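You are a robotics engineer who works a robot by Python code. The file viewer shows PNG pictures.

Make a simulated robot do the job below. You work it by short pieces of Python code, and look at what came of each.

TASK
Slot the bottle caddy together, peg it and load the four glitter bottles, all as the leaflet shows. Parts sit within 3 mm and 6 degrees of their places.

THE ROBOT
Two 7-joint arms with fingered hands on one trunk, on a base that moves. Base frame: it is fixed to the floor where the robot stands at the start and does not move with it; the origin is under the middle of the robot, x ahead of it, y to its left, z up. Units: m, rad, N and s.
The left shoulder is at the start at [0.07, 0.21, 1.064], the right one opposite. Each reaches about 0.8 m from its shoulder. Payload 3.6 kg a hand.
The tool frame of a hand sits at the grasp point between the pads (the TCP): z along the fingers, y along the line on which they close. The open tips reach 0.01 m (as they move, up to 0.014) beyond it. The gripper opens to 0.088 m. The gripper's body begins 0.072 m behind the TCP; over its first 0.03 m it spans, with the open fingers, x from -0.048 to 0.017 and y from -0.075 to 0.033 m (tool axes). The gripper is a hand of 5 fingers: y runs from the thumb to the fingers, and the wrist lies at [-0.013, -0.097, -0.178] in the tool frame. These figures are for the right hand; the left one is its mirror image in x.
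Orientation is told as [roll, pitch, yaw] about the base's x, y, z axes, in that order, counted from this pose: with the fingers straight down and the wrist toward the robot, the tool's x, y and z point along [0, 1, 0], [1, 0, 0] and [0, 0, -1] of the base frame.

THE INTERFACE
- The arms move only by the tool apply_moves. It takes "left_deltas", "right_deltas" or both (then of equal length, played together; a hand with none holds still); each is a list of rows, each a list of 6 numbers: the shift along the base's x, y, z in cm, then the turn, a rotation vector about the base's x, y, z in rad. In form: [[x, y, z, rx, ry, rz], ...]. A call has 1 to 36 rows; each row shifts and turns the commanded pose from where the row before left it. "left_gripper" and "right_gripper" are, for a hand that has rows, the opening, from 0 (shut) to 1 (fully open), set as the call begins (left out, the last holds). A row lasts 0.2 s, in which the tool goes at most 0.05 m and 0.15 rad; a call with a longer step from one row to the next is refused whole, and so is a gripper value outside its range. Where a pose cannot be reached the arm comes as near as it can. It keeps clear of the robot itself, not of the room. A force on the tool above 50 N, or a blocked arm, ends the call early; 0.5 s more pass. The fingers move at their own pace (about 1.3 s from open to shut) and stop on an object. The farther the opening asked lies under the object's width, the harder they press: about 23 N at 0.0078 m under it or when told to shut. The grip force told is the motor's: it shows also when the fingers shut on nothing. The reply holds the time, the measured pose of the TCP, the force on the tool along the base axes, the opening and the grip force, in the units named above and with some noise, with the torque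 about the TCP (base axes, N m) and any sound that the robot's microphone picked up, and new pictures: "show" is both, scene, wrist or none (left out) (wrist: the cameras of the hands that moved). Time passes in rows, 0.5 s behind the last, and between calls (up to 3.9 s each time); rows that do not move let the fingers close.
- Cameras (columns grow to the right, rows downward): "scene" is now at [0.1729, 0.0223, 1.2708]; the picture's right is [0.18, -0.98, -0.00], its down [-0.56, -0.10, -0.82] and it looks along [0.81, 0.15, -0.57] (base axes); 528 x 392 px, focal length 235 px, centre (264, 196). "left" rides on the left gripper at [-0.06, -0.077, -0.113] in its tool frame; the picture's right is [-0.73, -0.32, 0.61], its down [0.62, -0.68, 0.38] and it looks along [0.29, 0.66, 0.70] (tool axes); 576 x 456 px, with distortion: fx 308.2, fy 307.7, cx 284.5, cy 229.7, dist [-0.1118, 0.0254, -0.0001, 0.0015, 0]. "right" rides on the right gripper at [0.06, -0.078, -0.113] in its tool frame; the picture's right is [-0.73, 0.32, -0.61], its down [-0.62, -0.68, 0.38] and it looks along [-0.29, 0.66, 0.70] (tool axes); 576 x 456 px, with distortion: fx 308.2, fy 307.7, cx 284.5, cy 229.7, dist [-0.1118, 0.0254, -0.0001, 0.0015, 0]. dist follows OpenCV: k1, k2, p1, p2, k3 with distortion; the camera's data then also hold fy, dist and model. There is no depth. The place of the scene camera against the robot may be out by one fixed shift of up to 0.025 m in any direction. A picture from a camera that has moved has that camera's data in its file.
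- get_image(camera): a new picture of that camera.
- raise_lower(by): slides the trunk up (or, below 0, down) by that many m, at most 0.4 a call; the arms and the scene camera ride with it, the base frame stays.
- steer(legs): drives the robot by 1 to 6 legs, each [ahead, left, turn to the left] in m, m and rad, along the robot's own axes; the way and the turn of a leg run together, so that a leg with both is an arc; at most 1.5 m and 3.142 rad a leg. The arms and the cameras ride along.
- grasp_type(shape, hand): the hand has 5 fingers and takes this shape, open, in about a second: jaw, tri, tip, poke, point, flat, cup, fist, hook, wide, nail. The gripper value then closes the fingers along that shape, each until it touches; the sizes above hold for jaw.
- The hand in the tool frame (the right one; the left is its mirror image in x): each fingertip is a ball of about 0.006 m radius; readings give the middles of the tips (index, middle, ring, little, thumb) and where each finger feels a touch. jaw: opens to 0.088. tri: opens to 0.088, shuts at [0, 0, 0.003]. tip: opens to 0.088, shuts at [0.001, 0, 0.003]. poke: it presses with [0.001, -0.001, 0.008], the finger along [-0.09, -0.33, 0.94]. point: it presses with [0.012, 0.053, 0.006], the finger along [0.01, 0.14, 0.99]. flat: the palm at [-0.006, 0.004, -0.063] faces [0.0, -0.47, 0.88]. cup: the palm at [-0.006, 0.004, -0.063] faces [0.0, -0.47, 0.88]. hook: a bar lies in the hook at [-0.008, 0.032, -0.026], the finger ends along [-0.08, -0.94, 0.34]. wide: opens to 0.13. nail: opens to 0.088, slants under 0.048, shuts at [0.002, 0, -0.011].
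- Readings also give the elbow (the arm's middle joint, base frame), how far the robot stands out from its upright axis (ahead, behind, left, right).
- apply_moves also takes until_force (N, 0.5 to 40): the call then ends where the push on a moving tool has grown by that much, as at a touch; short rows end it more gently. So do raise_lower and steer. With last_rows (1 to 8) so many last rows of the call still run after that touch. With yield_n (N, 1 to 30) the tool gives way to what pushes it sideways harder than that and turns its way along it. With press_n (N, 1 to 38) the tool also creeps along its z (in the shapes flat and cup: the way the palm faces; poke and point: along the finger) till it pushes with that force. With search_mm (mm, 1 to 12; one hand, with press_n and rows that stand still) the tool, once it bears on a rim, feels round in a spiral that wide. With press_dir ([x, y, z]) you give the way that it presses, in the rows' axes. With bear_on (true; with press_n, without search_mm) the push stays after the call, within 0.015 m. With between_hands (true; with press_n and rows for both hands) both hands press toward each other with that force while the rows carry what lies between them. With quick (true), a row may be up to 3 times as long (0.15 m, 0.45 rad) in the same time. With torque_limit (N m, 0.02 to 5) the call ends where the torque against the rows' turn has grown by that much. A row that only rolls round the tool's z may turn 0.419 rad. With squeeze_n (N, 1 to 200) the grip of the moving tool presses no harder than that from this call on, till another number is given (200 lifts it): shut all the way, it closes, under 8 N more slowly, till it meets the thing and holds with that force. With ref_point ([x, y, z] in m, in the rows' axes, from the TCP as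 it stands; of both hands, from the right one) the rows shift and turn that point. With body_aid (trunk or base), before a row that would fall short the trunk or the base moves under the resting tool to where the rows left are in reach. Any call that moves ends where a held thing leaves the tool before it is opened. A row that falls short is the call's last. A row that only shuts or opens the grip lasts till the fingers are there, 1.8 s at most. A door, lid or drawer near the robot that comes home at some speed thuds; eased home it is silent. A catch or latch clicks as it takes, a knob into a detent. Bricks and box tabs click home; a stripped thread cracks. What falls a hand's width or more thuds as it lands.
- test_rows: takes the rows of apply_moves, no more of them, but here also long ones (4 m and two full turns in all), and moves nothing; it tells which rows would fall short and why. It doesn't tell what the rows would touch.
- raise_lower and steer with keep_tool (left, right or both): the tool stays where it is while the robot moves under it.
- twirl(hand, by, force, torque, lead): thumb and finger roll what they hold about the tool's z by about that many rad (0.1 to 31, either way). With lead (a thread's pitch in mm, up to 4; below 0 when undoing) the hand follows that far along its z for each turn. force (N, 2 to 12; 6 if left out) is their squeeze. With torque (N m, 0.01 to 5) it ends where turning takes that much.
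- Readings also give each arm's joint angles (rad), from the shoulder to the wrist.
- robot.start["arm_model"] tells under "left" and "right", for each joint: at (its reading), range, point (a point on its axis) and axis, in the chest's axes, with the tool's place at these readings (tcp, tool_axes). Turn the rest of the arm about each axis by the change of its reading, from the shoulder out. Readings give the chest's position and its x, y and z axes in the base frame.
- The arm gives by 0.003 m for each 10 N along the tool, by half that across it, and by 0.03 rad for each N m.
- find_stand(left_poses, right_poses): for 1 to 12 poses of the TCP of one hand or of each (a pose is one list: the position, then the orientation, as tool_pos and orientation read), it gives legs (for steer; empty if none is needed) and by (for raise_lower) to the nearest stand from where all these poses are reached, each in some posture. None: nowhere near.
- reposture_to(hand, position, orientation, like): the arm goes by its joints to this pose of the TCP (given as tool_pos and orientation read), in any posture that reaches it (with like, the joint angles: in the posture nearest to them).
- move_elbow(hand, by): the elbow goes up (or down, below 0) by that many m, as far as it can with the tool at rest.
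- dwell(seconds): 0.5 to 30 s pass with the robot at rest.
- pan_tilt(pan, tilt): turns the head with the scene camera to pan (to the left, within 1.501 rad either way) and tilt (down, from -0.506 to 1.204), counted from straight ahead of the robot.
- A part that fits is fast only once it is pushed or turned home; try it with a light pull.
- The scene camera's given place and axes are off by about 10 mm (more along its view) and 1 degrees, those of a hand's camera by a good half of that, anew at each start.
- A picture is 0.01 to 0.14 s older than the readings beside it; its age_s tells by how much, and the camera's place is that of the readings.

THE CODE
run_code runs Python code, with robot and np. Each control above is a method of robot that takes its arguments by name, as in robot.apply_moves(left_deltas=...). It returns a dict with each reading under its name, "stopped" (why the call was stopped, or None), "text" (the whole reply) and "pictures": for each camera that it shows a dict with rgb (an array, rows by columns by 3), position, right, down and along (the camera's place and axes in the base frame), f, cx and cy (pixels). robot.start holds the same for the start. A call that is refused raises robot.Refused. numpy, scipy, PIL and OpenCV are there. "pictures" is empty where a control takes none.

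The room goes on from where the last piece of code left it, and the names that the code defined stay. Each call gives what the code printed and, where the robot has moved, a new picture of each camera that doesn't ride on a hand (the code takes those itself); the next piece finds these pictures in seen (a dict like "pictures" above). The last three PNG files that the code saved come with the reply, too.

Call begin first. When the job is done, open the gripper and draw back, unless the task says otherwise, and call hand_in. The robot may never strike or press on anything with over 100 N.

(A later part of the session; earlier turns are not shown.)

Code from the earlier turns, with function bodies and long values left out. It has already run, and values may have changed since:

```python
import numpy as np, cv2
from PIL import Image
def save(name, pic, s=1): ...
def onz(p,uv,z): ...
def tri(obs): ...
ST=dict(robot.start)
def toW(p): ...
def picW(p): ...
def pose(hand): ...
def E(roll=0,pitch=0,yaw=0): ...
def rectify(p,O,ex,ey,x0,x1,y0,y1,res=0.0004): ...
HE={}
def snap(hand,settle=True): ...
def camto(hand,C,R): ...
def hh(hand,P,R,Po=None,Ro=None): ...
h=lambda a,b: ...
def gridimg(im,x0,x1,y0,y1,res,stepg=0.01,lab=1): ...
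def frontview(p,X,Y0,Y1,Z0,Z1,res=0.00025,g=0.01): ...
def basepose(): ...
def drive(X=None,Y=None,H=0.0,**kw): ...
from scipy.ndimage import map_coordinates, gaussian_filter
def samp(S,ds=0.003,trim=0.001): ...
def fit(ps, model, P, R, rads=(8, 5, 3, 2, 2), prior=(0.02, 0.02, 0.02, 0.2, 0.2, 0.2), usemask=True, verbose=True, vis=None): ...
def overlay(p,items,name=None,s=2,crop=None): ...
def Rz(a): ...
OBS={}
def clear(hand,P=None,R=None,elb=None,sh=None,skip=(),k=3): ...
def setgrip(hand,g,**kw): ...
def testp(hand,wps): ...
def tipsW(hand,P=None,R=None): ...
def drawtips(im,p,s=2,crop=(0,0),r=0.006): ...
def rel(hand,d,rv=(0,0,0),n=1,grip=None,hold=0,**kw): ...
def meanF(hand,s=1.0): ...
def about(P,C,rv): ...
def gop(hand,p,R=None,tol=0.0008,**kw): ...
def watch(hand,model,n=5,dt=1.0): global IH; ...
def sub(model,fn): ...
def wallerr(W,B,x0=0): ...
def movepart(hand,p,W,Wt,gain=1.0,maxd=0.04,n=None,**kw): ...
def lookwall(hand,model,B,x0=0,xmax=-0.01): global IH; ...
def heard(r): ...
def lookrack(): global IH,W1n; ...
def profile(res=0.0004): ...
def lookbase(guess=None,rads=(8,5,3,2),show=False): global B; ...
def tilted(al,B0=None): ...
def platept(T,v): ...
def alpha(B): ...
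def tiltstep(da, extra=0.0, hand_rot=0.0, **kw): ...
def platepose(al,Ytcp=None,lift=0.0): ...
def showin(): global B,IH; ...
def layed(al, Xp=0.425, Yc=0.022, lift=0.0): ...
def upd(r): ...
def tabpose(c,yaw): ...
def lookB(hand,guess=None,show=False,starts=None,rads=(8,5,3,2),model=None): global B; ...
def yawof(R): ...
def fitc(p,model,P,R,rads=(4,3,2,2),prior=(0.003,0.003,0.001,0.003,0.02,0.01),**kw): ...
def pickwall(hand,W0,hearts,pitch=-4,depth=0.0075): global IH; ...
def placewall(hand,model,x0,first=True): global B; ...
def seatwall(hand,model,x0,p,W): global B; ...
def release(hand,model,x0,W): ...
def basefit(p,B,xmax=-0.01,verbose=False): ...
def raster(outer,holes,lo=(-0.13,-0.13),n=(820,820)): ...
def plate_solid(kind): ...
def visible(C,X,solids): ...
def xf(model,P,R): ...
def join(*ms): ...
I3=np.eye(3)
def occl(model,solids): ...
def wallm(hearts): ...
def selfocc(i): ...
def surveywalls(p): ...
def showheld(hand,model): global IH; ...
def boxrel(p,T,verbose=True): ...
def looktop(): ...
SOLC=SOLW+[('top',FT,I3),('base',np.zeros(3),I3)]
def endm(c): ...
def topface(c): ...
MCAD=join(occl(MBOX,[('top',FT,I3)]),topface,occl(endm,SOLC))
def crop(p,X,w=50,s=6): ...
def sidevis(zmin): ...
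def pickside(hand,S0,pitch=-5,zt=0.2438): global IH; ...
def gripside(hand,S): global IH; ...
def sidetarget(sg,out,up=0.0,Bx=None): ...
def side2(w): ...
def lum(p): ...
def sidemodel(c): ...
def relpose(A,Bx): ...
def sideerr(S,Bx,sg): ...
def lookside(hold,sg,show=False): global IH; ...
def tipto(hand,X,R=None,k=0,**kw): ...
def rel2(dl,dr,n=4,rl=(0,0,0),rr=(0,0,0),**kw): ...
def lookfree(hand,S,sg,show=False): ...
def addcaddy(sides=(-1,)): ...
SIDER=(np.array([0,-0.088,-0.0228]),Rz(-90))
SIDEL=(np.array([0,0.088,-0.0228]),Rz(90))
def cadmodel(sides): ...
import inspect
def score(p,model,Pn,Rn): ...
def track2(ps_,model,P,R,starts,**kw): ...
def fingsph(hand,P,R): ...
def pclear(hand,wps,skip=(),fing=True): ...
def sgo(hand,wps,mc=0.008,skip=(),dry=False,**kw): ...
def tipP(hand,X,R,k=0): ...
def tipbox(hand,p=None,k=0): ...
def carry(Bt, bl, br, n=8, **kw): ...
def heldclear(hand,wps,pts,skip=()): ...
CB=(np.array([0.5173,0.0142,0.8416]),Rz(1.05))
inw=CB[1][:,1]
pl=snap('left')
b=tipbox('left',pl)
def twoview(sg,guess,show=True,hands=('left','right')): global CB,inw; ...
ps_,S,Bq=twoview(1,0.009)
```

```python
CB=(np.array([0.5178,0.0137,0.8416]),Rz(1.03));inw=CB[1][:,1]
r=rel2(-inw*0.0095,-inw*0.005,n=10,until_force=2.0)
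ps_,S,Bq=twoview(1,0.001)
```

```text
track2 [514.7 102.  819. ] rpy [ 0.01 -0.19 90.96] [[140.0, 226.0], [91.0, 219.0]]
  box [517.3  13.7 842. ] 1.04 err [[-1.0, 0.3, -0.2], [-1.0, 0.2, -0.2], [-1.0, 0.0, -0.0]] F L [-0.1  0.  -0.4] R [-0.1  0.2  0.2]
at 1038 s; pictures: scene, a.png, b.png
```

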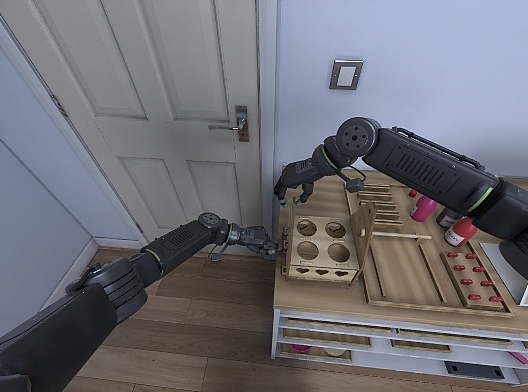

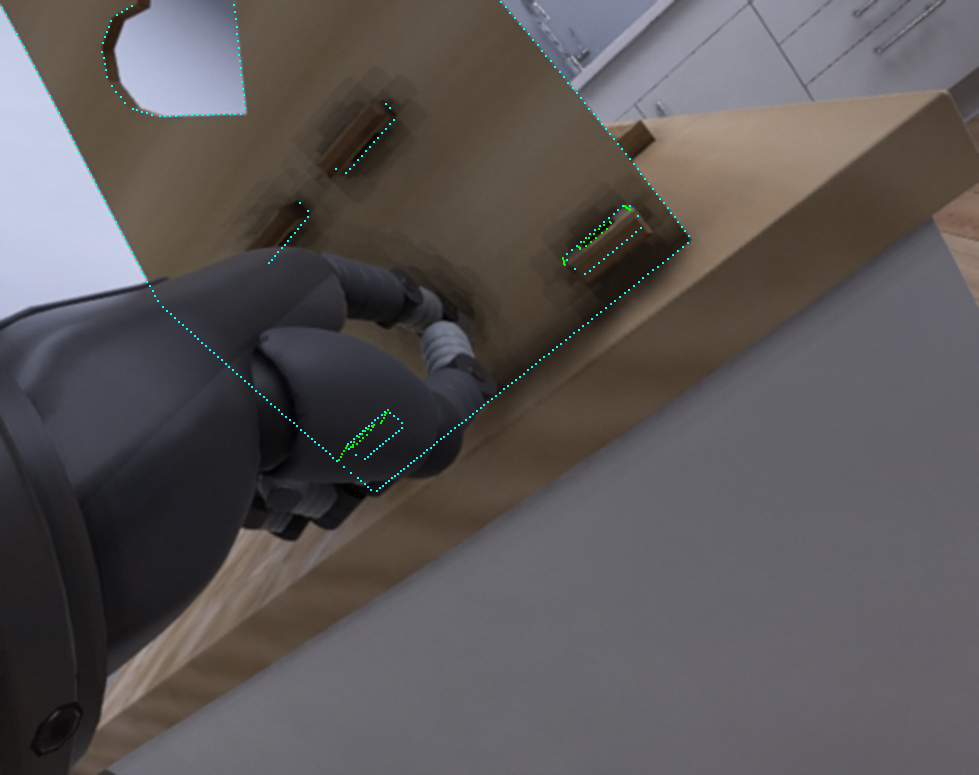

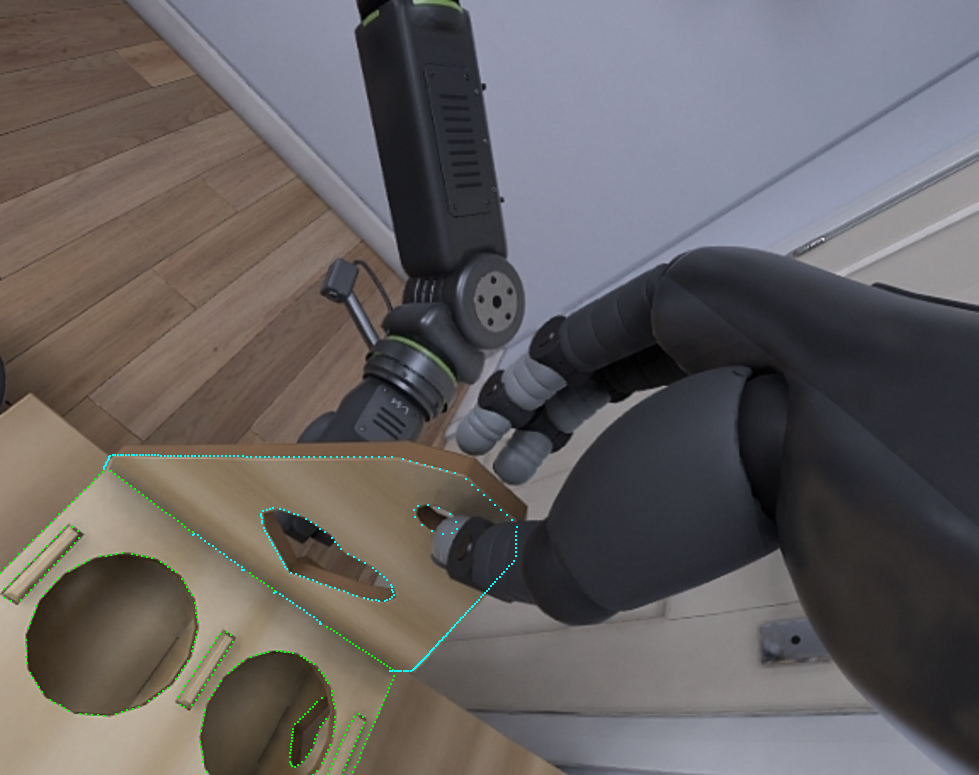

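```python
CB=(np.array([0.5173,0.0137,0.8416]),Rz(1.04));inw=CB[1][:,1];addcaddy(sides=(-1,1))
rel('right',-inw*0.003,n=1,grip=0.35,hold=2)
rel('right',[0,0,0.04],n=4,until_force=2)
rel('left',inw*0.03,n=3)
PR,RR=pose('right');PL,RL=pose('left')
sgo('left',[(PL+[0,0.04,0.08],RL)])
sgo('right',[(PR+[0,0,0.04],RR),(np.array([0.50,-0.16,1.14]),E(0,-5,50))])
print(clear('right'),ST['right_joint angles'])
p=snap('right');m=cadmodel([SIDER,SIDEL]);overlay(p,[(m,*CB)],'a.png',2)
```

```text
left clear [(0.0189, 'caddy', 'f0'), (0.0313, 'table', 'f0'), (0.0329, 'cs1_0', 'f0')] 
right clear [(0.0359, 'cs1_3', 'f4'), (0.0618, 'cs-1_3', 'f4'), (0.0724, 'cs1_2', 'f4')] 
[(0.12, 'cs-1_3', 'palm'), (0.151, 'cs-1_2', 'palm'), (0.187, 'cs-1_1', 'palm')] [1.274, 1.265, -1.141, 1.841, 1.773, -1.037, -0.377]
at 1047 s; pictures: scene, a.png
```

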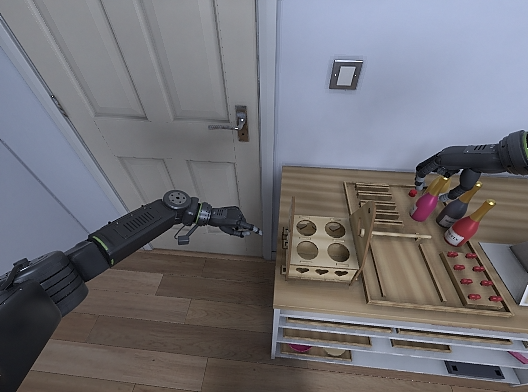

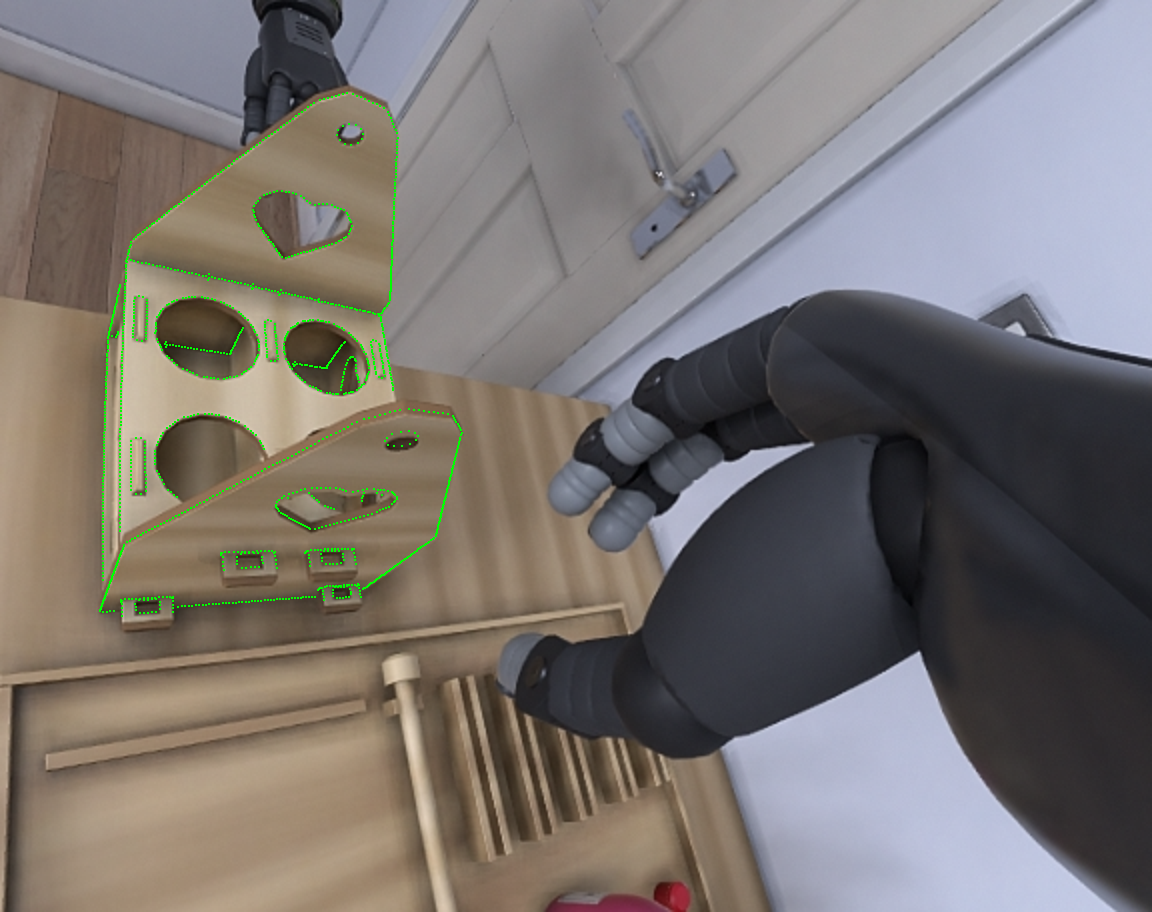

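```python
PL,RL=pose('left')
sgo('left',[(np.array([0.40,0.36,0.99]),E(0,-25,-50))])
sgo('right',[(np.array([0.42,-0.16,1.12]),E(0,-5,20))])
drive(-0.03,-0.04)
upd(robot.grasp_type(shape='tip',hand='right'));setgrip('right',0.35)
def lookP(hand,T,d,rpy,off=(-0.25,0.05)):
    R=E(*rpy); s=1 if hand=='right' else -1
    dirc=R@HE[hand][1]@np.array([off[0]*s,off[1],1]);dirc/=np.linalg.norm(dirc)
    return camto(hand,np.array(T)-d*dirc,R),R
OBS['pegs']=(np.array([0.49,-0.40,0.845]),np.array([0.075,0.045,0.02]),I3)
T=[0.49,-0.40,0.85]
for rpy,d in(((0,0,0),0.22),((0,-30,0),0.22),((0,-20,45),0.22),((0,-20,-20),0.22)):
    w=lookP('right',T,d,rpy,off=(-0.35,0.05));print(rpy,w[0]);sgo('right',[w],dry=True)
```

```text
left clear [(0.0612, 'caddy', 'f0'), (0.0742, 'cs1_0', 'f0'), (0.0763, 'cs1_1', 'f0')] 
right clear [(0.0801, 'cs-1_3', 'f0'), (0.1059, 'cs-1_2', 'f0'), (0.1371, 'cs-1_1', 'f0')] 
base [-0.0296 -0.0398 -0.0052] None
(0, 0, 0) [ 0.4574 -0.4416  0.9396]
right clear [(0.0356, 'leaflet', 'palm'), (0.0643, 'pegs', 'f0'), (0.0852, 'leafstand', 'palm')] 
(0, -30, 0) [ 0.417  -0.4416  0.9112]
right clear [(0.03, 'pegs', 'f4'), (0.0503, 'rimF', 'f4'), (0.0518, 'rimR', 'f4')] 
(0, -20, 45) [ 0.4761 -0.4728  0.923 ]
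right clear [(-0.0015, 'leaflet', 'palm'), (0.0378, 'leafstand', 'palm'), (0.0565, 'pegs', 'f0')] 
(0, -20, -20) [ 0.4181 -0.4182  0.923 ]
right clear [(0.0439, 'pegs', 'f4'), (0.0654, 'rimF', 'f4'), (0.0764, 'leaflet', 'f0')]
at 1056 s; pictures: scene
```

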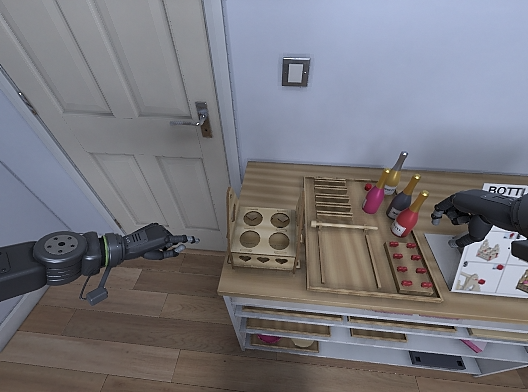

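```python
w=lookP('right',T,0.22,(0,-20,-20),off=(-0.35,0.05));sgo('right',[w]);pg1=snap('right');print(clear('right'))
w=lookP('right',T,0.21,(0,-35,-5),off=(-0.35,0.05));sgo('right',[w]);pg2=snap('right');print(clear('right'))
save('a.png',pg1,2);save('b.png',pg2,2)
```

```text
right clear [(0.0439, 'pegs', 'f4'), (0.0654, 'rimF', 'f4'), (0.0764, 'leaflet', 'f0')] 
  off by 0.004908720602224166
[(0.072, 'pegs', 'palm'), (0.085, 'leaflet', 'palm'), (0.095, 'rimF', 'palm')]
right clear [(0.0182, 'pegs', 'f4'), (0.0378, 'rimF', 'f4'), (0.0421, 'rimR', 'f4')] 
[(0.052, 'pegs', 'palm'), (0.071, 'rimF', 'palm'), (0.072, 'rimR', 'palm')]
at 1061 s; pictures: scene, a.png, b.png
```

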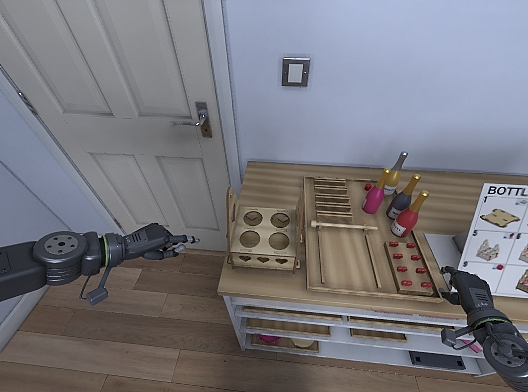

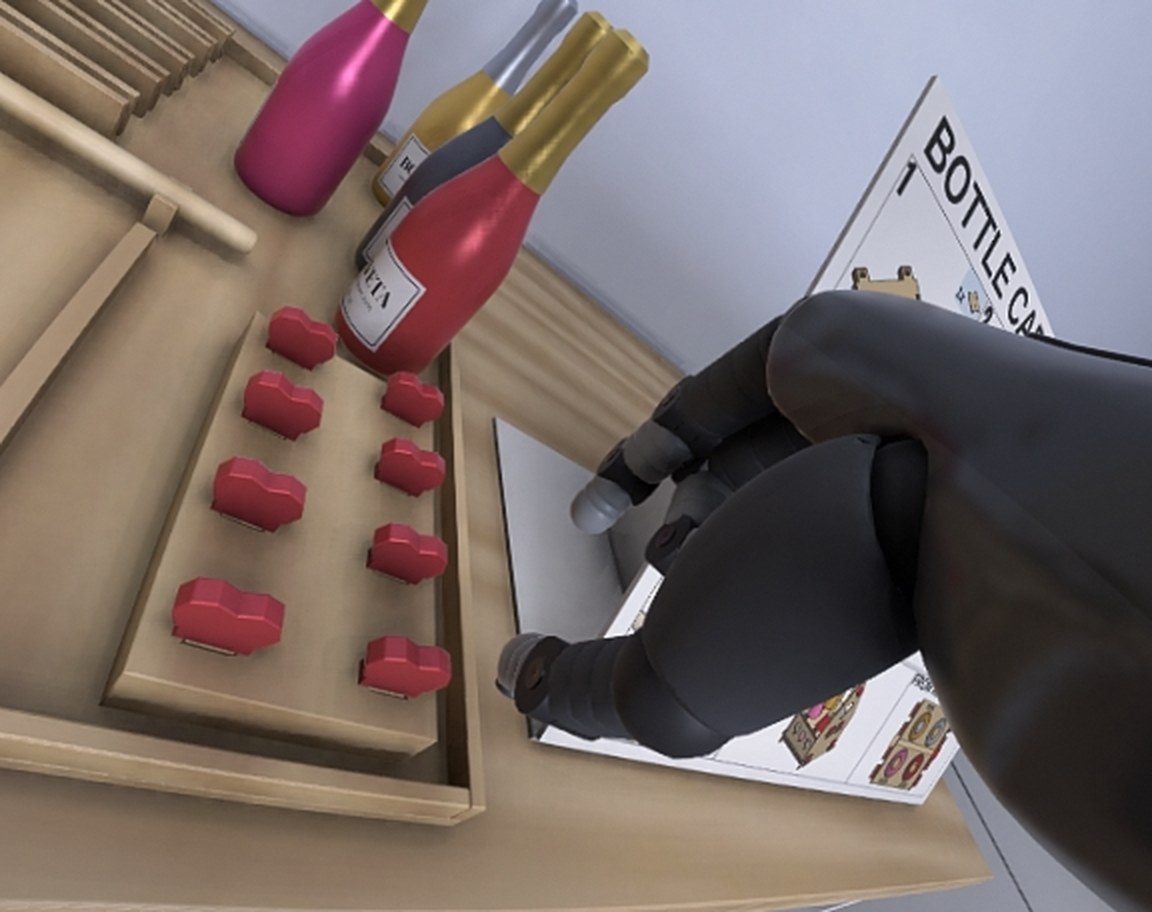

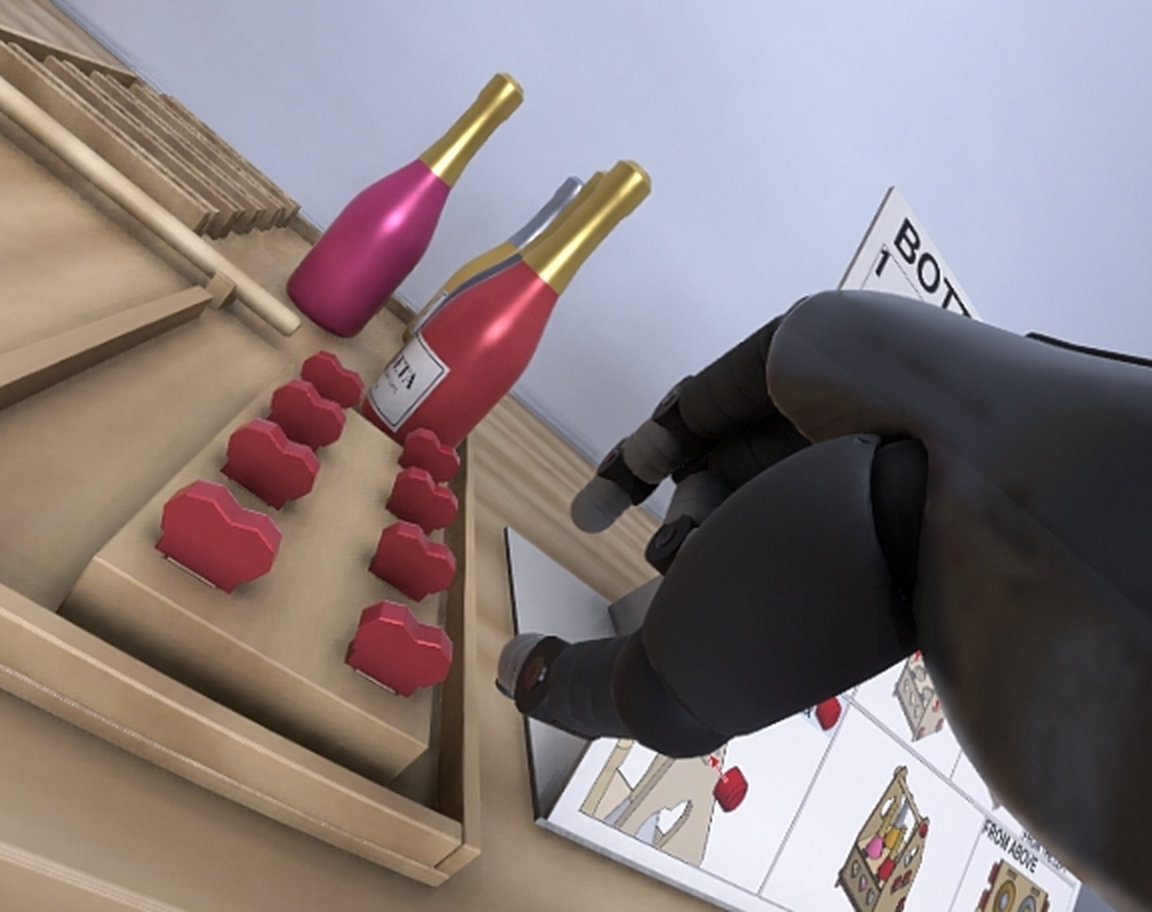

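```python
def zoom(p,box,s=8):
    return Image.fromarray(p['rgb'].astype(np.uint8)).crop(box).resize(((box[2]-box[0])*s,(box[3]-box[1])*s),Image.BICUBIC)
a=zoom(pg1,(75,275,155,345),7);b=zoom(pg2,(70,232,150,302),7)
I=Image.new('RGB',(1120,490));I.paste(a,(0,0));I.paste(b,(560,0));I.save('a.png')
for uv1,uv2 in(((184,643),(155,546)),((246,656),(231,592))):
    print(tri([(pg1,h(*uv1)),(pg2,h(*uv2))]))
print('block corner',tri([(pg1,h(122,673)),(pg2,h(95,557))]),tri([(pg1,h(436,742)),(pg2,h(427,747))]))
```

```text
(array([ 0.4194, -0.3626,  0.849 ]), [2.1, 2.3])
(array([ 0.4234, -0.3799,  0.845 ]), [1.4, 1.6])
block corner (array([ 0.4119, -0.3541,  0.8442]), [1.1, 1.2]) (array([ 0.4122, -0.4375,  0.8444]), [0.8, 1.0])
at 1061 s; pictures: a.png
```

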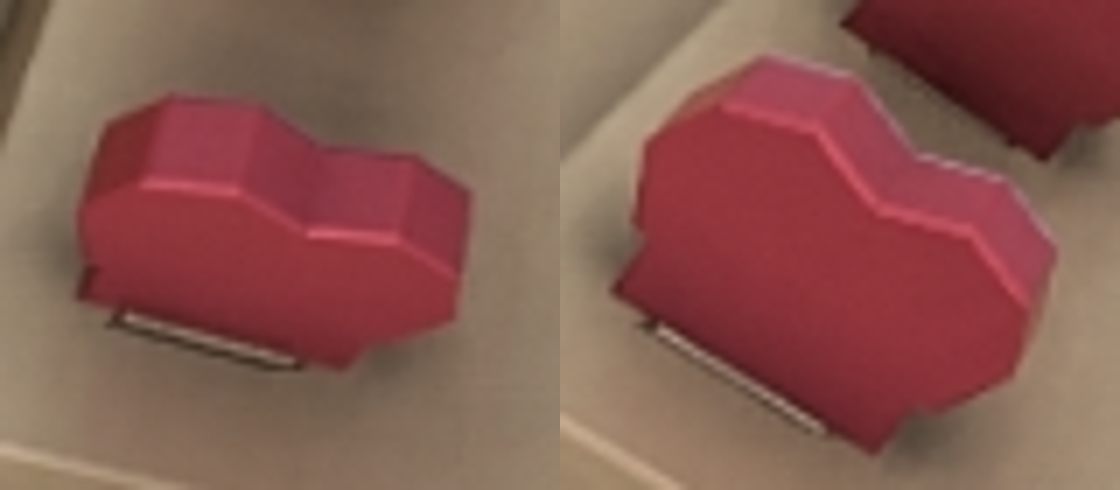

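```python
def za(u,v):return np.array([75+(u+0.5)/7-0.5,275+(v+0.5)/7-0.5])
def zb(u,v):return np.array([70+(u-560+0.5)/7-0.5,232+(v+0.5)/7-0.5])
pairs={'bl':((77,298),(612,289)),'br':((346,370),(875,455)),'t1':((142,185),(722,104)),'t2':((241,191),(816,131)),'notch':((307,232),(877,209)),'t3':((400,241),(971,235)),'t4':((457,278),(1031,306)),'t1b':((172,94),(764,53)),'t2b':((262,104),(852,77)),'t3b':((414,155),(1003,177)),'t4b':((472,191),(1058,248)),'shl':((122,318),(655,328)),'shr':((293,363),(824,433))}
PT={}
for k,(u1,u2) in pairs.items():
    X,e=tri([(pg1,za(*u1)),(pg2,zb(*u2))]);PT[k]=X;print(k,(X*1000).round(1),e)
Xf=np.mean([PT[k][0] for k in('bl','br','t1','t2','notch','t3','t4')])
frontview(pg2,Xf,-0.395,-0.35,0.835,0.872,res=0.00004,g=0.002).save('a.png')
```

```text
bl [ 423.5 -361.4  844.7] [0.6, 0.6]
br [ 424.  -380.3  844.2] [0.5, 0.6]
t1 [ 423.4 -360.1  860.5] [0.6, 0.7]
t2 [ 423.8 -365.4  862.4] [0.2, 0.2]
notch [ 423.9 -370.9  860. ] [0.5, 0.6]
t3 [ 423.9 -376.3  862.2] [0.4, 0.5]
t4 [ 424.  -381.6  860.1] [1.1, 1.2]
t1b [ 430.2 -360.   860.6] [0.1, 0.1]
t2b [ 430.1 -365.1  862.9] [0.0, 0.0]
t3b [ 430.3 -375.9  862.8] [0.5, 0.6]
t4b [ 430.8 -381.4  860.3] [0.8, 0.9]
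shl [ 423.5 -364.8  843.9] [0.7, 0.8]
shr [ 423.8 -376.9  843.6] [0.8, 0.9]
at 1061 s; pictures: a.png
```

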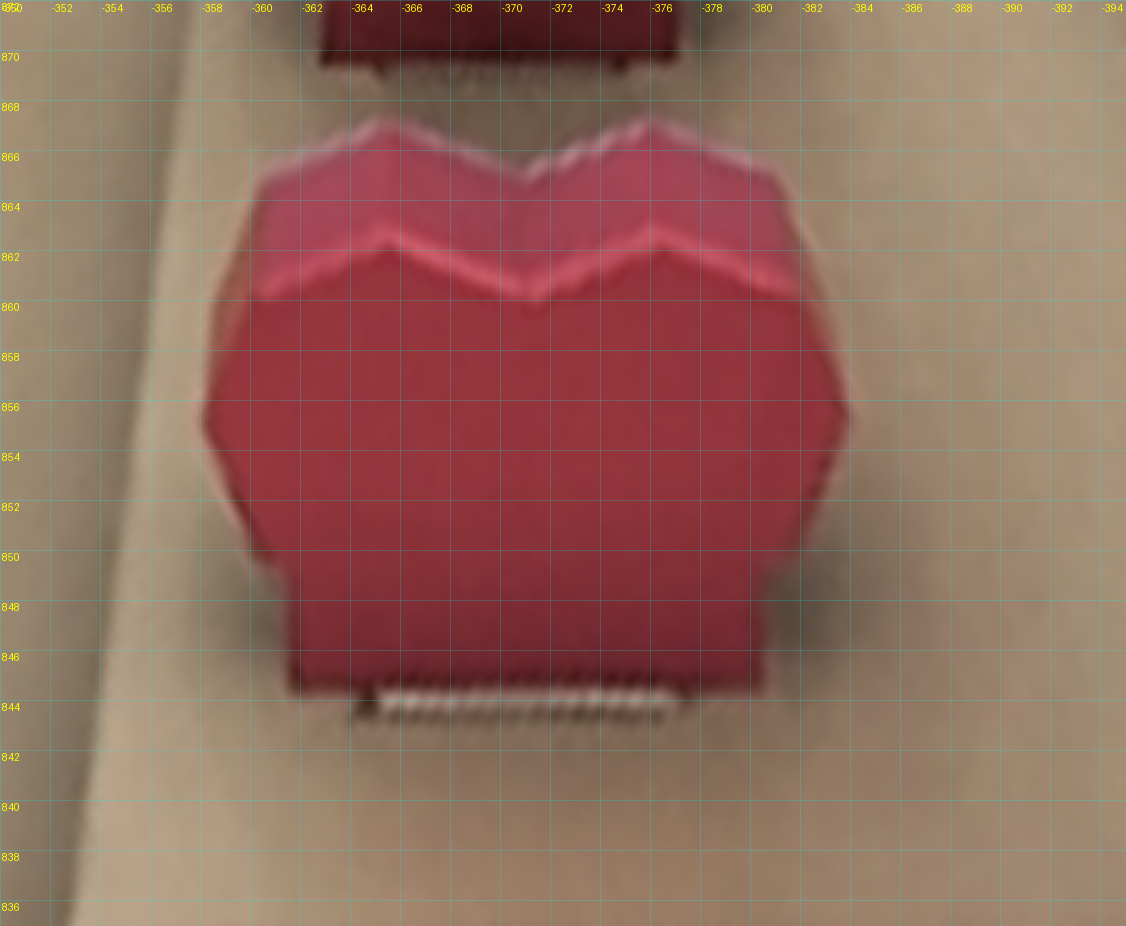

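```python
PR,RR=pose('right')
Ph=np.array([0.33,-0.16,1.03]);Rh=E(0,0,90)
sgo('right',[(PR+[-0.02,0.02,0.1],RR),(np.array([0.35,-0.25,1.05]),E(0,-10,45)),(Ph,Rh)])
setgrip('right',0.30)
print(np.array(ST['right_fingertips'])*1000,ST['right_opening'] if 'right_opening' in ST else [k for k in ST if k.startswith('right')])
w=lookP('left',Ph+[0,0,0.04],0.33,(0,-45,-85),off=(-0.3,0.0));print(w[0]);sgo('left',[w],dry=True);print(hh('left',*w))
```

```text
right clear [(0.0285, 'pegs', 'f4'), (0.0485, 'rimF', 'f4'), (0.0534, 'rimR', 'f4')] 
[[ -0.3  17.7   2.5]
 [ -7.2  -2.3 -38.7]
 [-20.4  -6.2 -47.4]
 [-30.8  -6.7 -52. ]
 [ -0.1 -18.6   2.4]] ['right_tool_pos', 'right_orientation', 'right_force', 'right_wrist_torque', 'right_finger_gap', 'right_gripper_force', 'right_shape', 'right_fingertips', 'right_joint angles', 'right_elbow', 'right hand out of reach, approached as far as the arm can', "right joints allow a turn about the tool's z of", 'right_mean force']
[0.3513 0.0243 1.1222]
left clear [(0.0628, 'cs1_1', 'f0'), (0.0681, 'cs1_2', 'f0'), (0.081, 'cs1_0', 'f0')] 
0.10103995615406218
at 1068 s; pictures: scene
```

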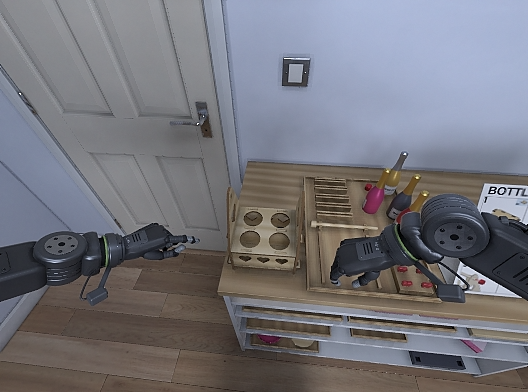

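```python
Rl=E(0,-25,-85);Pl=camto('left',[0.32,0.15,1.075],Rl);print(Pl,hh('left',Pl,Rl))
sgo('left',[(np.array([0.36,0.15,1.04]),Rl),(Pl,Rl)])
pl=snap('left');PR,RR=pose('right')
save('a.png',pl,2)
im=rectify(pl,PR+RR[:,1]*0.02,RR[:,0],-RR[:,2],-0.07,0.1,-0.02,0.15,res=0.0002)
gridimg(im,-0.07,0.1,-0.02,0.15,0.0002).save('b.png');print((pl['position']-PR)@RR)
```

```text
[0.3875 0.0309 1.0086] 0.08824266441279202
left clear [(0.043, 'cs1_2', 'palm'), (0.0509, 'cs1_3', 'palm2'), (0.0544, 'cs1_1', 'palm')] 
[ 0.0061  0.3091 -0.0453]
at 1072 s; pictures: scene, a.png, b.png
```

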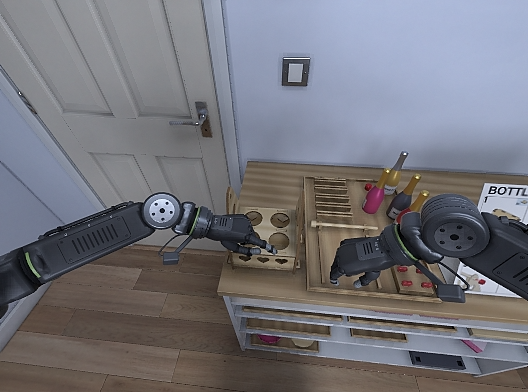

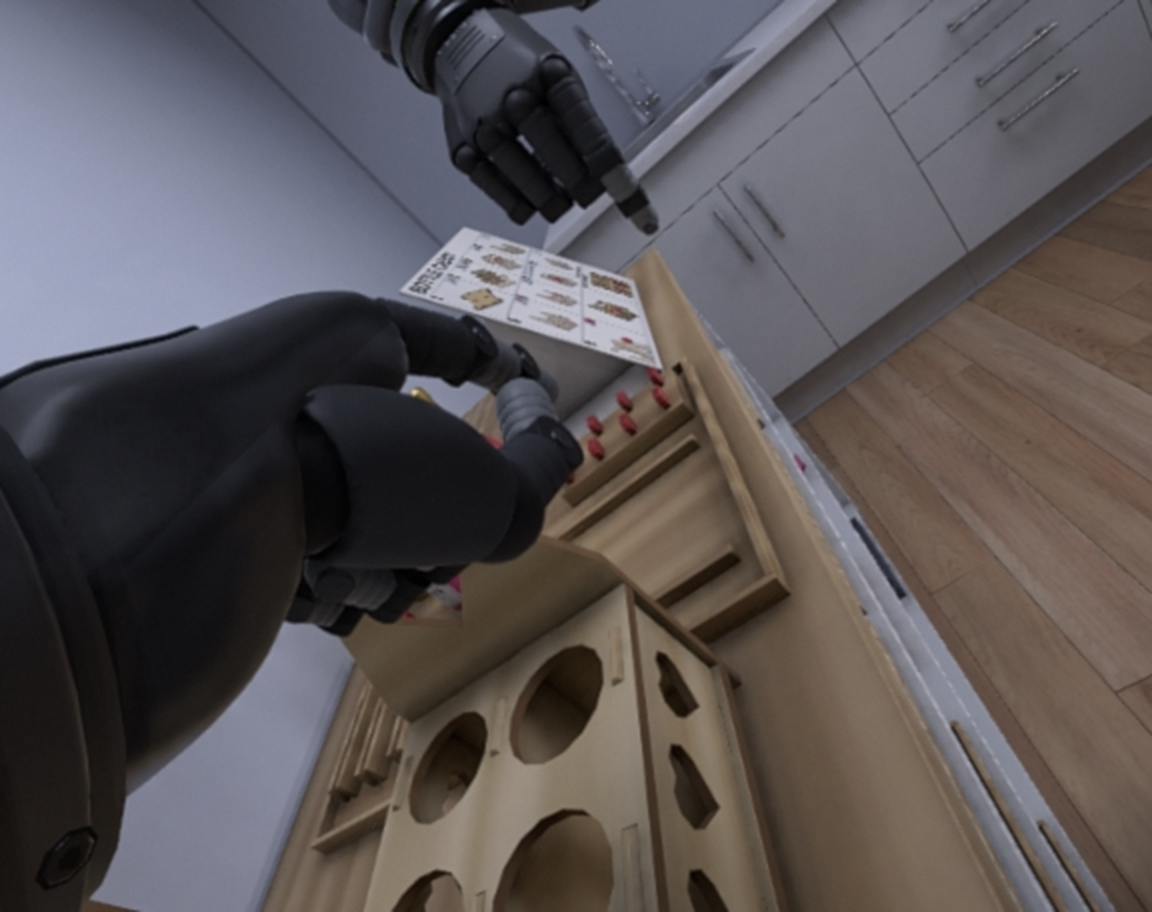

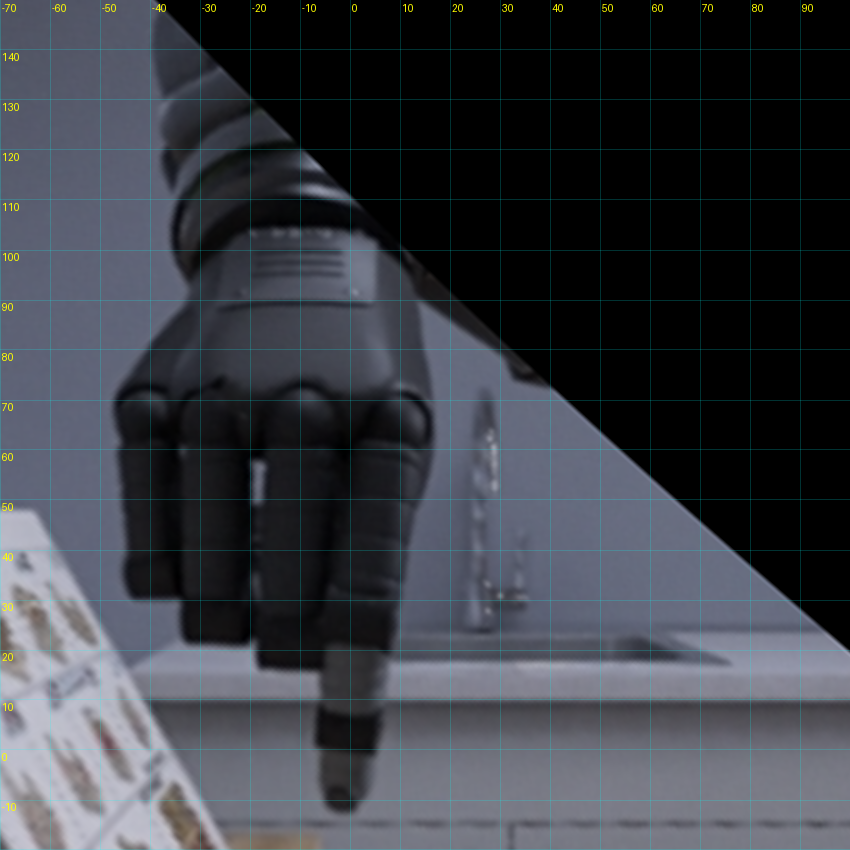

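```python
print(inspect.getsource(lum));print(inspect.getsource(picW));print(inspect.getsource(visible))
def pegoutline(r=0.0076,cy=0.0054,cz=0.0106,b=0.0095):
    q=r*np.sqrt(0.5);zc=cz-q-(cy+q-b)*np.tan(np.pi/8)
    half=[(b,0),(b,zc),(cy+q,cz-q),(cy+r,cz),(cy+q,cz+q),(cy,cz+r)]
    return np.array(half+[(0,cz+r-cy*np.tan(np.pi/8))]+[(-y,z) for y,z in half[::-1]])
PO=pegoutline();PT_=0.0034
from matplotlib.path import Path as MPath
```

```text
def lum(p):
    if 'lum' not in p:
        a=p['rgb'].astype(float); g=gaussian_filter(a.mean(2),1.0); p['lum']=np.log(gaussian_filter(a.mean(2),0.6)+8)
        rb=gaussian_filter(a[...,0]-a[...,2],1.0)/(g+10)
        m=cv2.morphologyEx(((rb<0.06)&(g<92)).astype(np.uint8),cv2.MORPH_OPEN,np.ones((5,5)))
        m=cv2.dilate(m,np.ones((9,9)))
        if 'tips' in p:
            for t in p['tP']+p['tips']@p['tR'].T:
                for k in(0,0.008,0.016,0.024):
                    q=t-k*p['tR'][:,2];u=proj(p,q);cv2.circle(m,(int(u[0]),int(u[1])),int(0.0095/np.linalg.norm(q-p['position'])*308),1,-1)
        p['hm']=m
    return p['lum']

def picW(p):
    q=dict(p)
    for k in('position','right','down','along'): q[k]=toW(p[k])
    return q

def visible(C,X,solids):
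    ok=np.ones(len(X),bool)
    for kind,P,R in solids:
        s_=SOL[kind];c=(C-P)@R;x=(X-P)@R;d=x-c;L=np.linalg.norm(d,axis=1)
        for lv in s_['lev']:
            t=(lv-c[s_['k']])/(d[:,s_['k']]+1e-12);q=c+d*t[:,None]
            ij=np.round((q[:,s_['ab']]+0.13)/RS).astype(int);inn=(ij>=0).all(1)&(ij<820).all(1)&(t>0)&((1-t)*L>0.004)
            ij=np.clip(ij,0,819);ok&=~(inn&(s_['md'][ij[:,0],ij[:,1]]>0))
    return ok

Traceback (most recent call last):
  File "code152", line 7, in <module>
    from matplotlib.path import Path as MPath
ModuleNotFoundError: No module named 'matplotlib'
at 1072 s; pictures: none, as the robot has not moved
```

```python
def prismsil(O,t,ds=0.001):
    n=len(O);E_=np.roll(O,-1,0)-O;N=np.c_[E_[:,1],-E_[:,0]];N/=np.linalg.norm(N,axis=1)[:,None]
    def m(c):
        s=1 if c[0]>0 else -1;v=((c[1:]-O)*N).sum(1)>0;S=[]
        for i in range(n):
            x=-s*t if v[i] else s*t;j=(i+1)%n
            S.append((np.r_[x,O[i]],np.r_[x,O[j]]))
            if v[i]!=v[j]:S.append((np.r_[-t,O[j]],np.r_[t,O[j]]))
        M,T=samp(S,ds,0.0005)
        d=np.r_[0,O.mean(0)]-c;d/=np.linalg.norm(d);a=np.cross(d,[0.3,0.1,1]);a/=np.linalg.norm(a);b=np.cross(d,a);D=np.linalg.norm(c)
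        pj=lambda X:(np.c_[(X-c)@a,(X-c)@b]/((X-c)@d)[:,None]*D/0.0001+250)
        im=np.zeros((500,500),np.uint8);A=pj(np.c_[np.full(n,t),O]);B=pj(np.c_[np.full(n,-t),O])
        for poly in [A,B]+[np.array([A[i],A[(i+1)%n],B[(i+1)%n],B[i]]) for i in range(n)]:cv2.fillPoly(im,[np.round(poly).astype(np.int32)],1)
        im=cv2.erode(im,np.ones((5,5),np.uint8));u=np.clip(np.round(pj(M)).astype(int),0,499);k=im[u[:,1],u[:,0]]==0
        return M[k],T[k]
    return m
pegm=prismsil(PO,PT_)
def redpic(p):
    lum(p);q=dict(p);a=p['rgb'].astype(float)
    q['lum']=np.log(gaussian_filter(np.clip((a[...,0]-a[...,1])/(a[...,0]+20),0,1),0.5)+0.3)
    g=gaussian_filter(a.mean(2),0.7);rb=gaussian_filter(a[...,0]-a[...,2],0.7)/(g+10)
    q['hm']=cv2.dilate(cv2.morphologyEx((rb<0.05).astype(np.uint8),cv2.MORPH_OPEN,np.ones((3,3))),np.ones((5,5)))
    return q
r1,r2=redpic(pg1),redpic(pg2)
uv={'L':[(229,620),(259,497),(282,407),(302,338)],'R':[(406,670),(407,556),(409,468),(412,400)]}
PEG={}
for c_ in 'LR':
    for i,u in enumerate(uv[c_]):
        X=onz(pg1,h(*u),0.854);X[2]=0.8444
        PEG[c_+str(i)]=fit([r1,r2],pegm,X,Rz(0.4),rads=(5,3,2,2),prior=(0.005,0.005,0.002,0.01,0.01,0.03))
overlay(pg1,[(pegm,*v) for v in PEG.values()],'a.png',5,crop=(70,140,250,360))
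overlay(pg2,[(pegm,*v) for v in PEG.values()],'b.png',5,crop=(70,160,250,360))
```

```text
fit [ 427.2 -370.9  844.3] rpy [ 0.08 -0.1   0.68] n 158 inl 133 med 0.29
fit [ 467.4 -370.4  843.9] rpy [ 0.   -0.16  1.41] n 157 inl 120 med 0.35
fit [ 506.9 -370.   844.2] rpy [-0.02 -0.09  1.14] n 157 inl 114 med 0.44
fit [ 546.  -369.5  844.7] rpy [ 0.08 -0.05  0.74] n 140 inl 103 med 0.31
fit [ 427.8 -421.2  844.2] rpy [-0.03 -0.03 -0.01] n 161 inl 132 med 0.33
fit [ 467.3 -420.6  844.7] rpy [ 0.09 -0.07  0.67] n 163 inl 125 med 0.33
fit [ 506.8 -419.9  844.9] rpy [ 0.1  -0.05  0.51] n 164 inl 124 med 0.47
fit [ 545.6 -419.3  845.5] rpy [0.04 0.01 0.85] n 147 inl 102 med 0.36
at 1072 s; pictures: a.png, b.png
```

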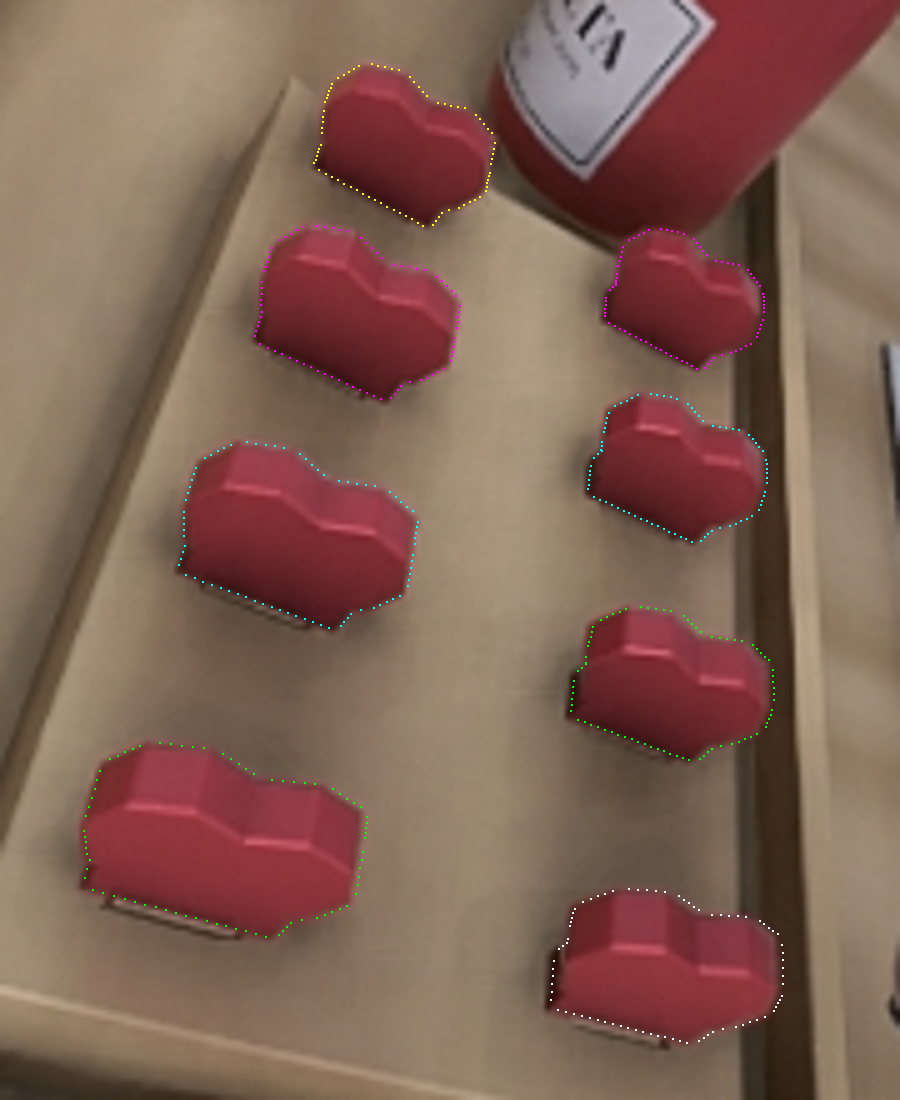

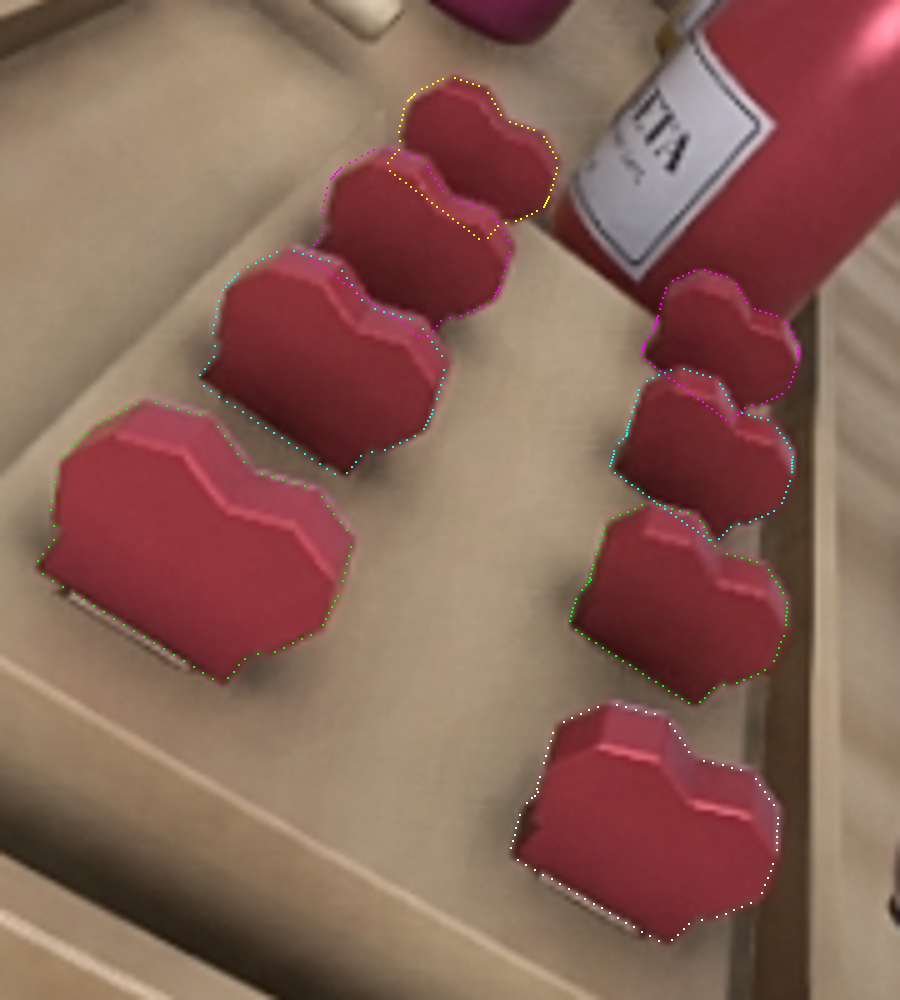

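```python
sgo('left',[(np.array([0.34,0.14,1.05]),E(0,-25,-80)),(np.array([0.33,0.25,1.03]),E(0,-25,-50))])
TH_=40
def peggrip(hand,PG,out=0.001,dz=-0.0005):
    s=1 if hand=='right' else -1
    R=PG[1]@E(s*TH_,0,-s*90);c=platept(PG,[-out,0,0.0106+dz])
    return c-R@np.array([0,0,0.0026]),R
Pg,Rg=peggrip('right',PEG['R0'])
wp=[(np.array([0.36,-0.26,1.03]),E(20,0,20)),(np.array([0.40,-0.36,0.97]),E(35,0,-45)),(Pg+[0,0,0.05],Rg)]
print(testp('right',wp+[(Pg,Rg),(Pg+[0.12,0,0],Rg)]),pclear('right',wp))
Rc_=CB[1]@E(40,0,0)
print(testp('right',[wp[0],(platept(CB,[-0.058,-0.15,0.06]),Rc_),(platept(CB,[-0.058,-0.098,0.02]),Rc_),(platept(CB,[0.058,-0.098,0.02]),Rc_),(platept(CB,[0.022,-0.098,0.12]),Rc_)]))
print(basepose(),ST['chest position'])
```

```text
left clear [(0.045, 'cs1_2', 'palm'), (0.0534, 'cs1_3', 'palm2'), (0.0558, 'cs1_1', 'palm')] 
(20, 'every row is in reach') [(0.0324, 'pegs', 'f0'), (0.0581, 'rimR', 'f0'), (0.0615, 'rimF', 'f0')]
(15, 'every row is in reach')
[-0.0297 -0.0398 -0.0052] [0.0021, -0.048, 1.2854]
at 1075 s; pictures: scene
```

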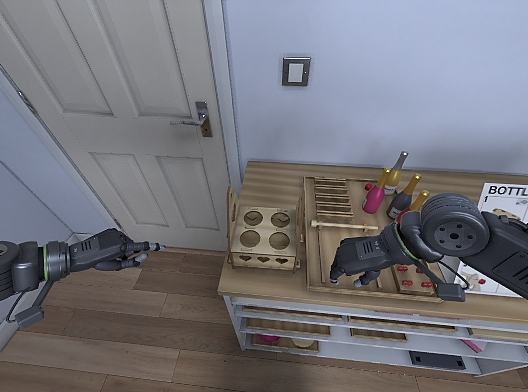

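```python
sgo('right',wp,grip=0.38)
print(clear('right'),ST['right_joint angles'])
p=gop('right',Pg+[0,0,0.025],Rg,step=0.01)
def pegfit(ps_,G,rads=(5,3,2,2),prior=(0.003,0.003,0.0005,0.005,0.005,0.01),**kw):
    return fit([redpic(q) for q in ps_],pegm,*G,rads=rads,prior=prior,**kw)
G=pegfit([p],PEG['R0'])
def tipspeg(hand,p,G): return ((tipsW(hand,p['tP'],p['tR'])[[0,4]]-G[0])@G[1]*1000).round(1).tolist()
print(tipspeg('right',p,G))
drawtips(overlay(p,[(pegm,*G)]),p).save('a.png')
```

```text
right clear [(0.0324, 'pegs', 'f0'), (0.0581, 'rimR', 'f0'), (0.0615, 'rimF', 'f0')] 
[(0.046, 'pegs', 'palm'), (0.063, 'rimF', 'palm'), (0.069, 'rimR', 'palm')] [-0.148, 0.668, -0.244, 2.009, -0.291, -1.407, 2.3]
gop err [1.  0.8 0. ] [-0.1 -0.  -0.1]
fit [ 428.2 -420.3  844.1] rpy [-0.04 -0.03  0.17] n 45 inl 44 med 0.11
[[-0.8, -22.9, 35.0], [-0.7, 24.6, 36.6]]
at 1087 s; pictures: scene, a.png
```

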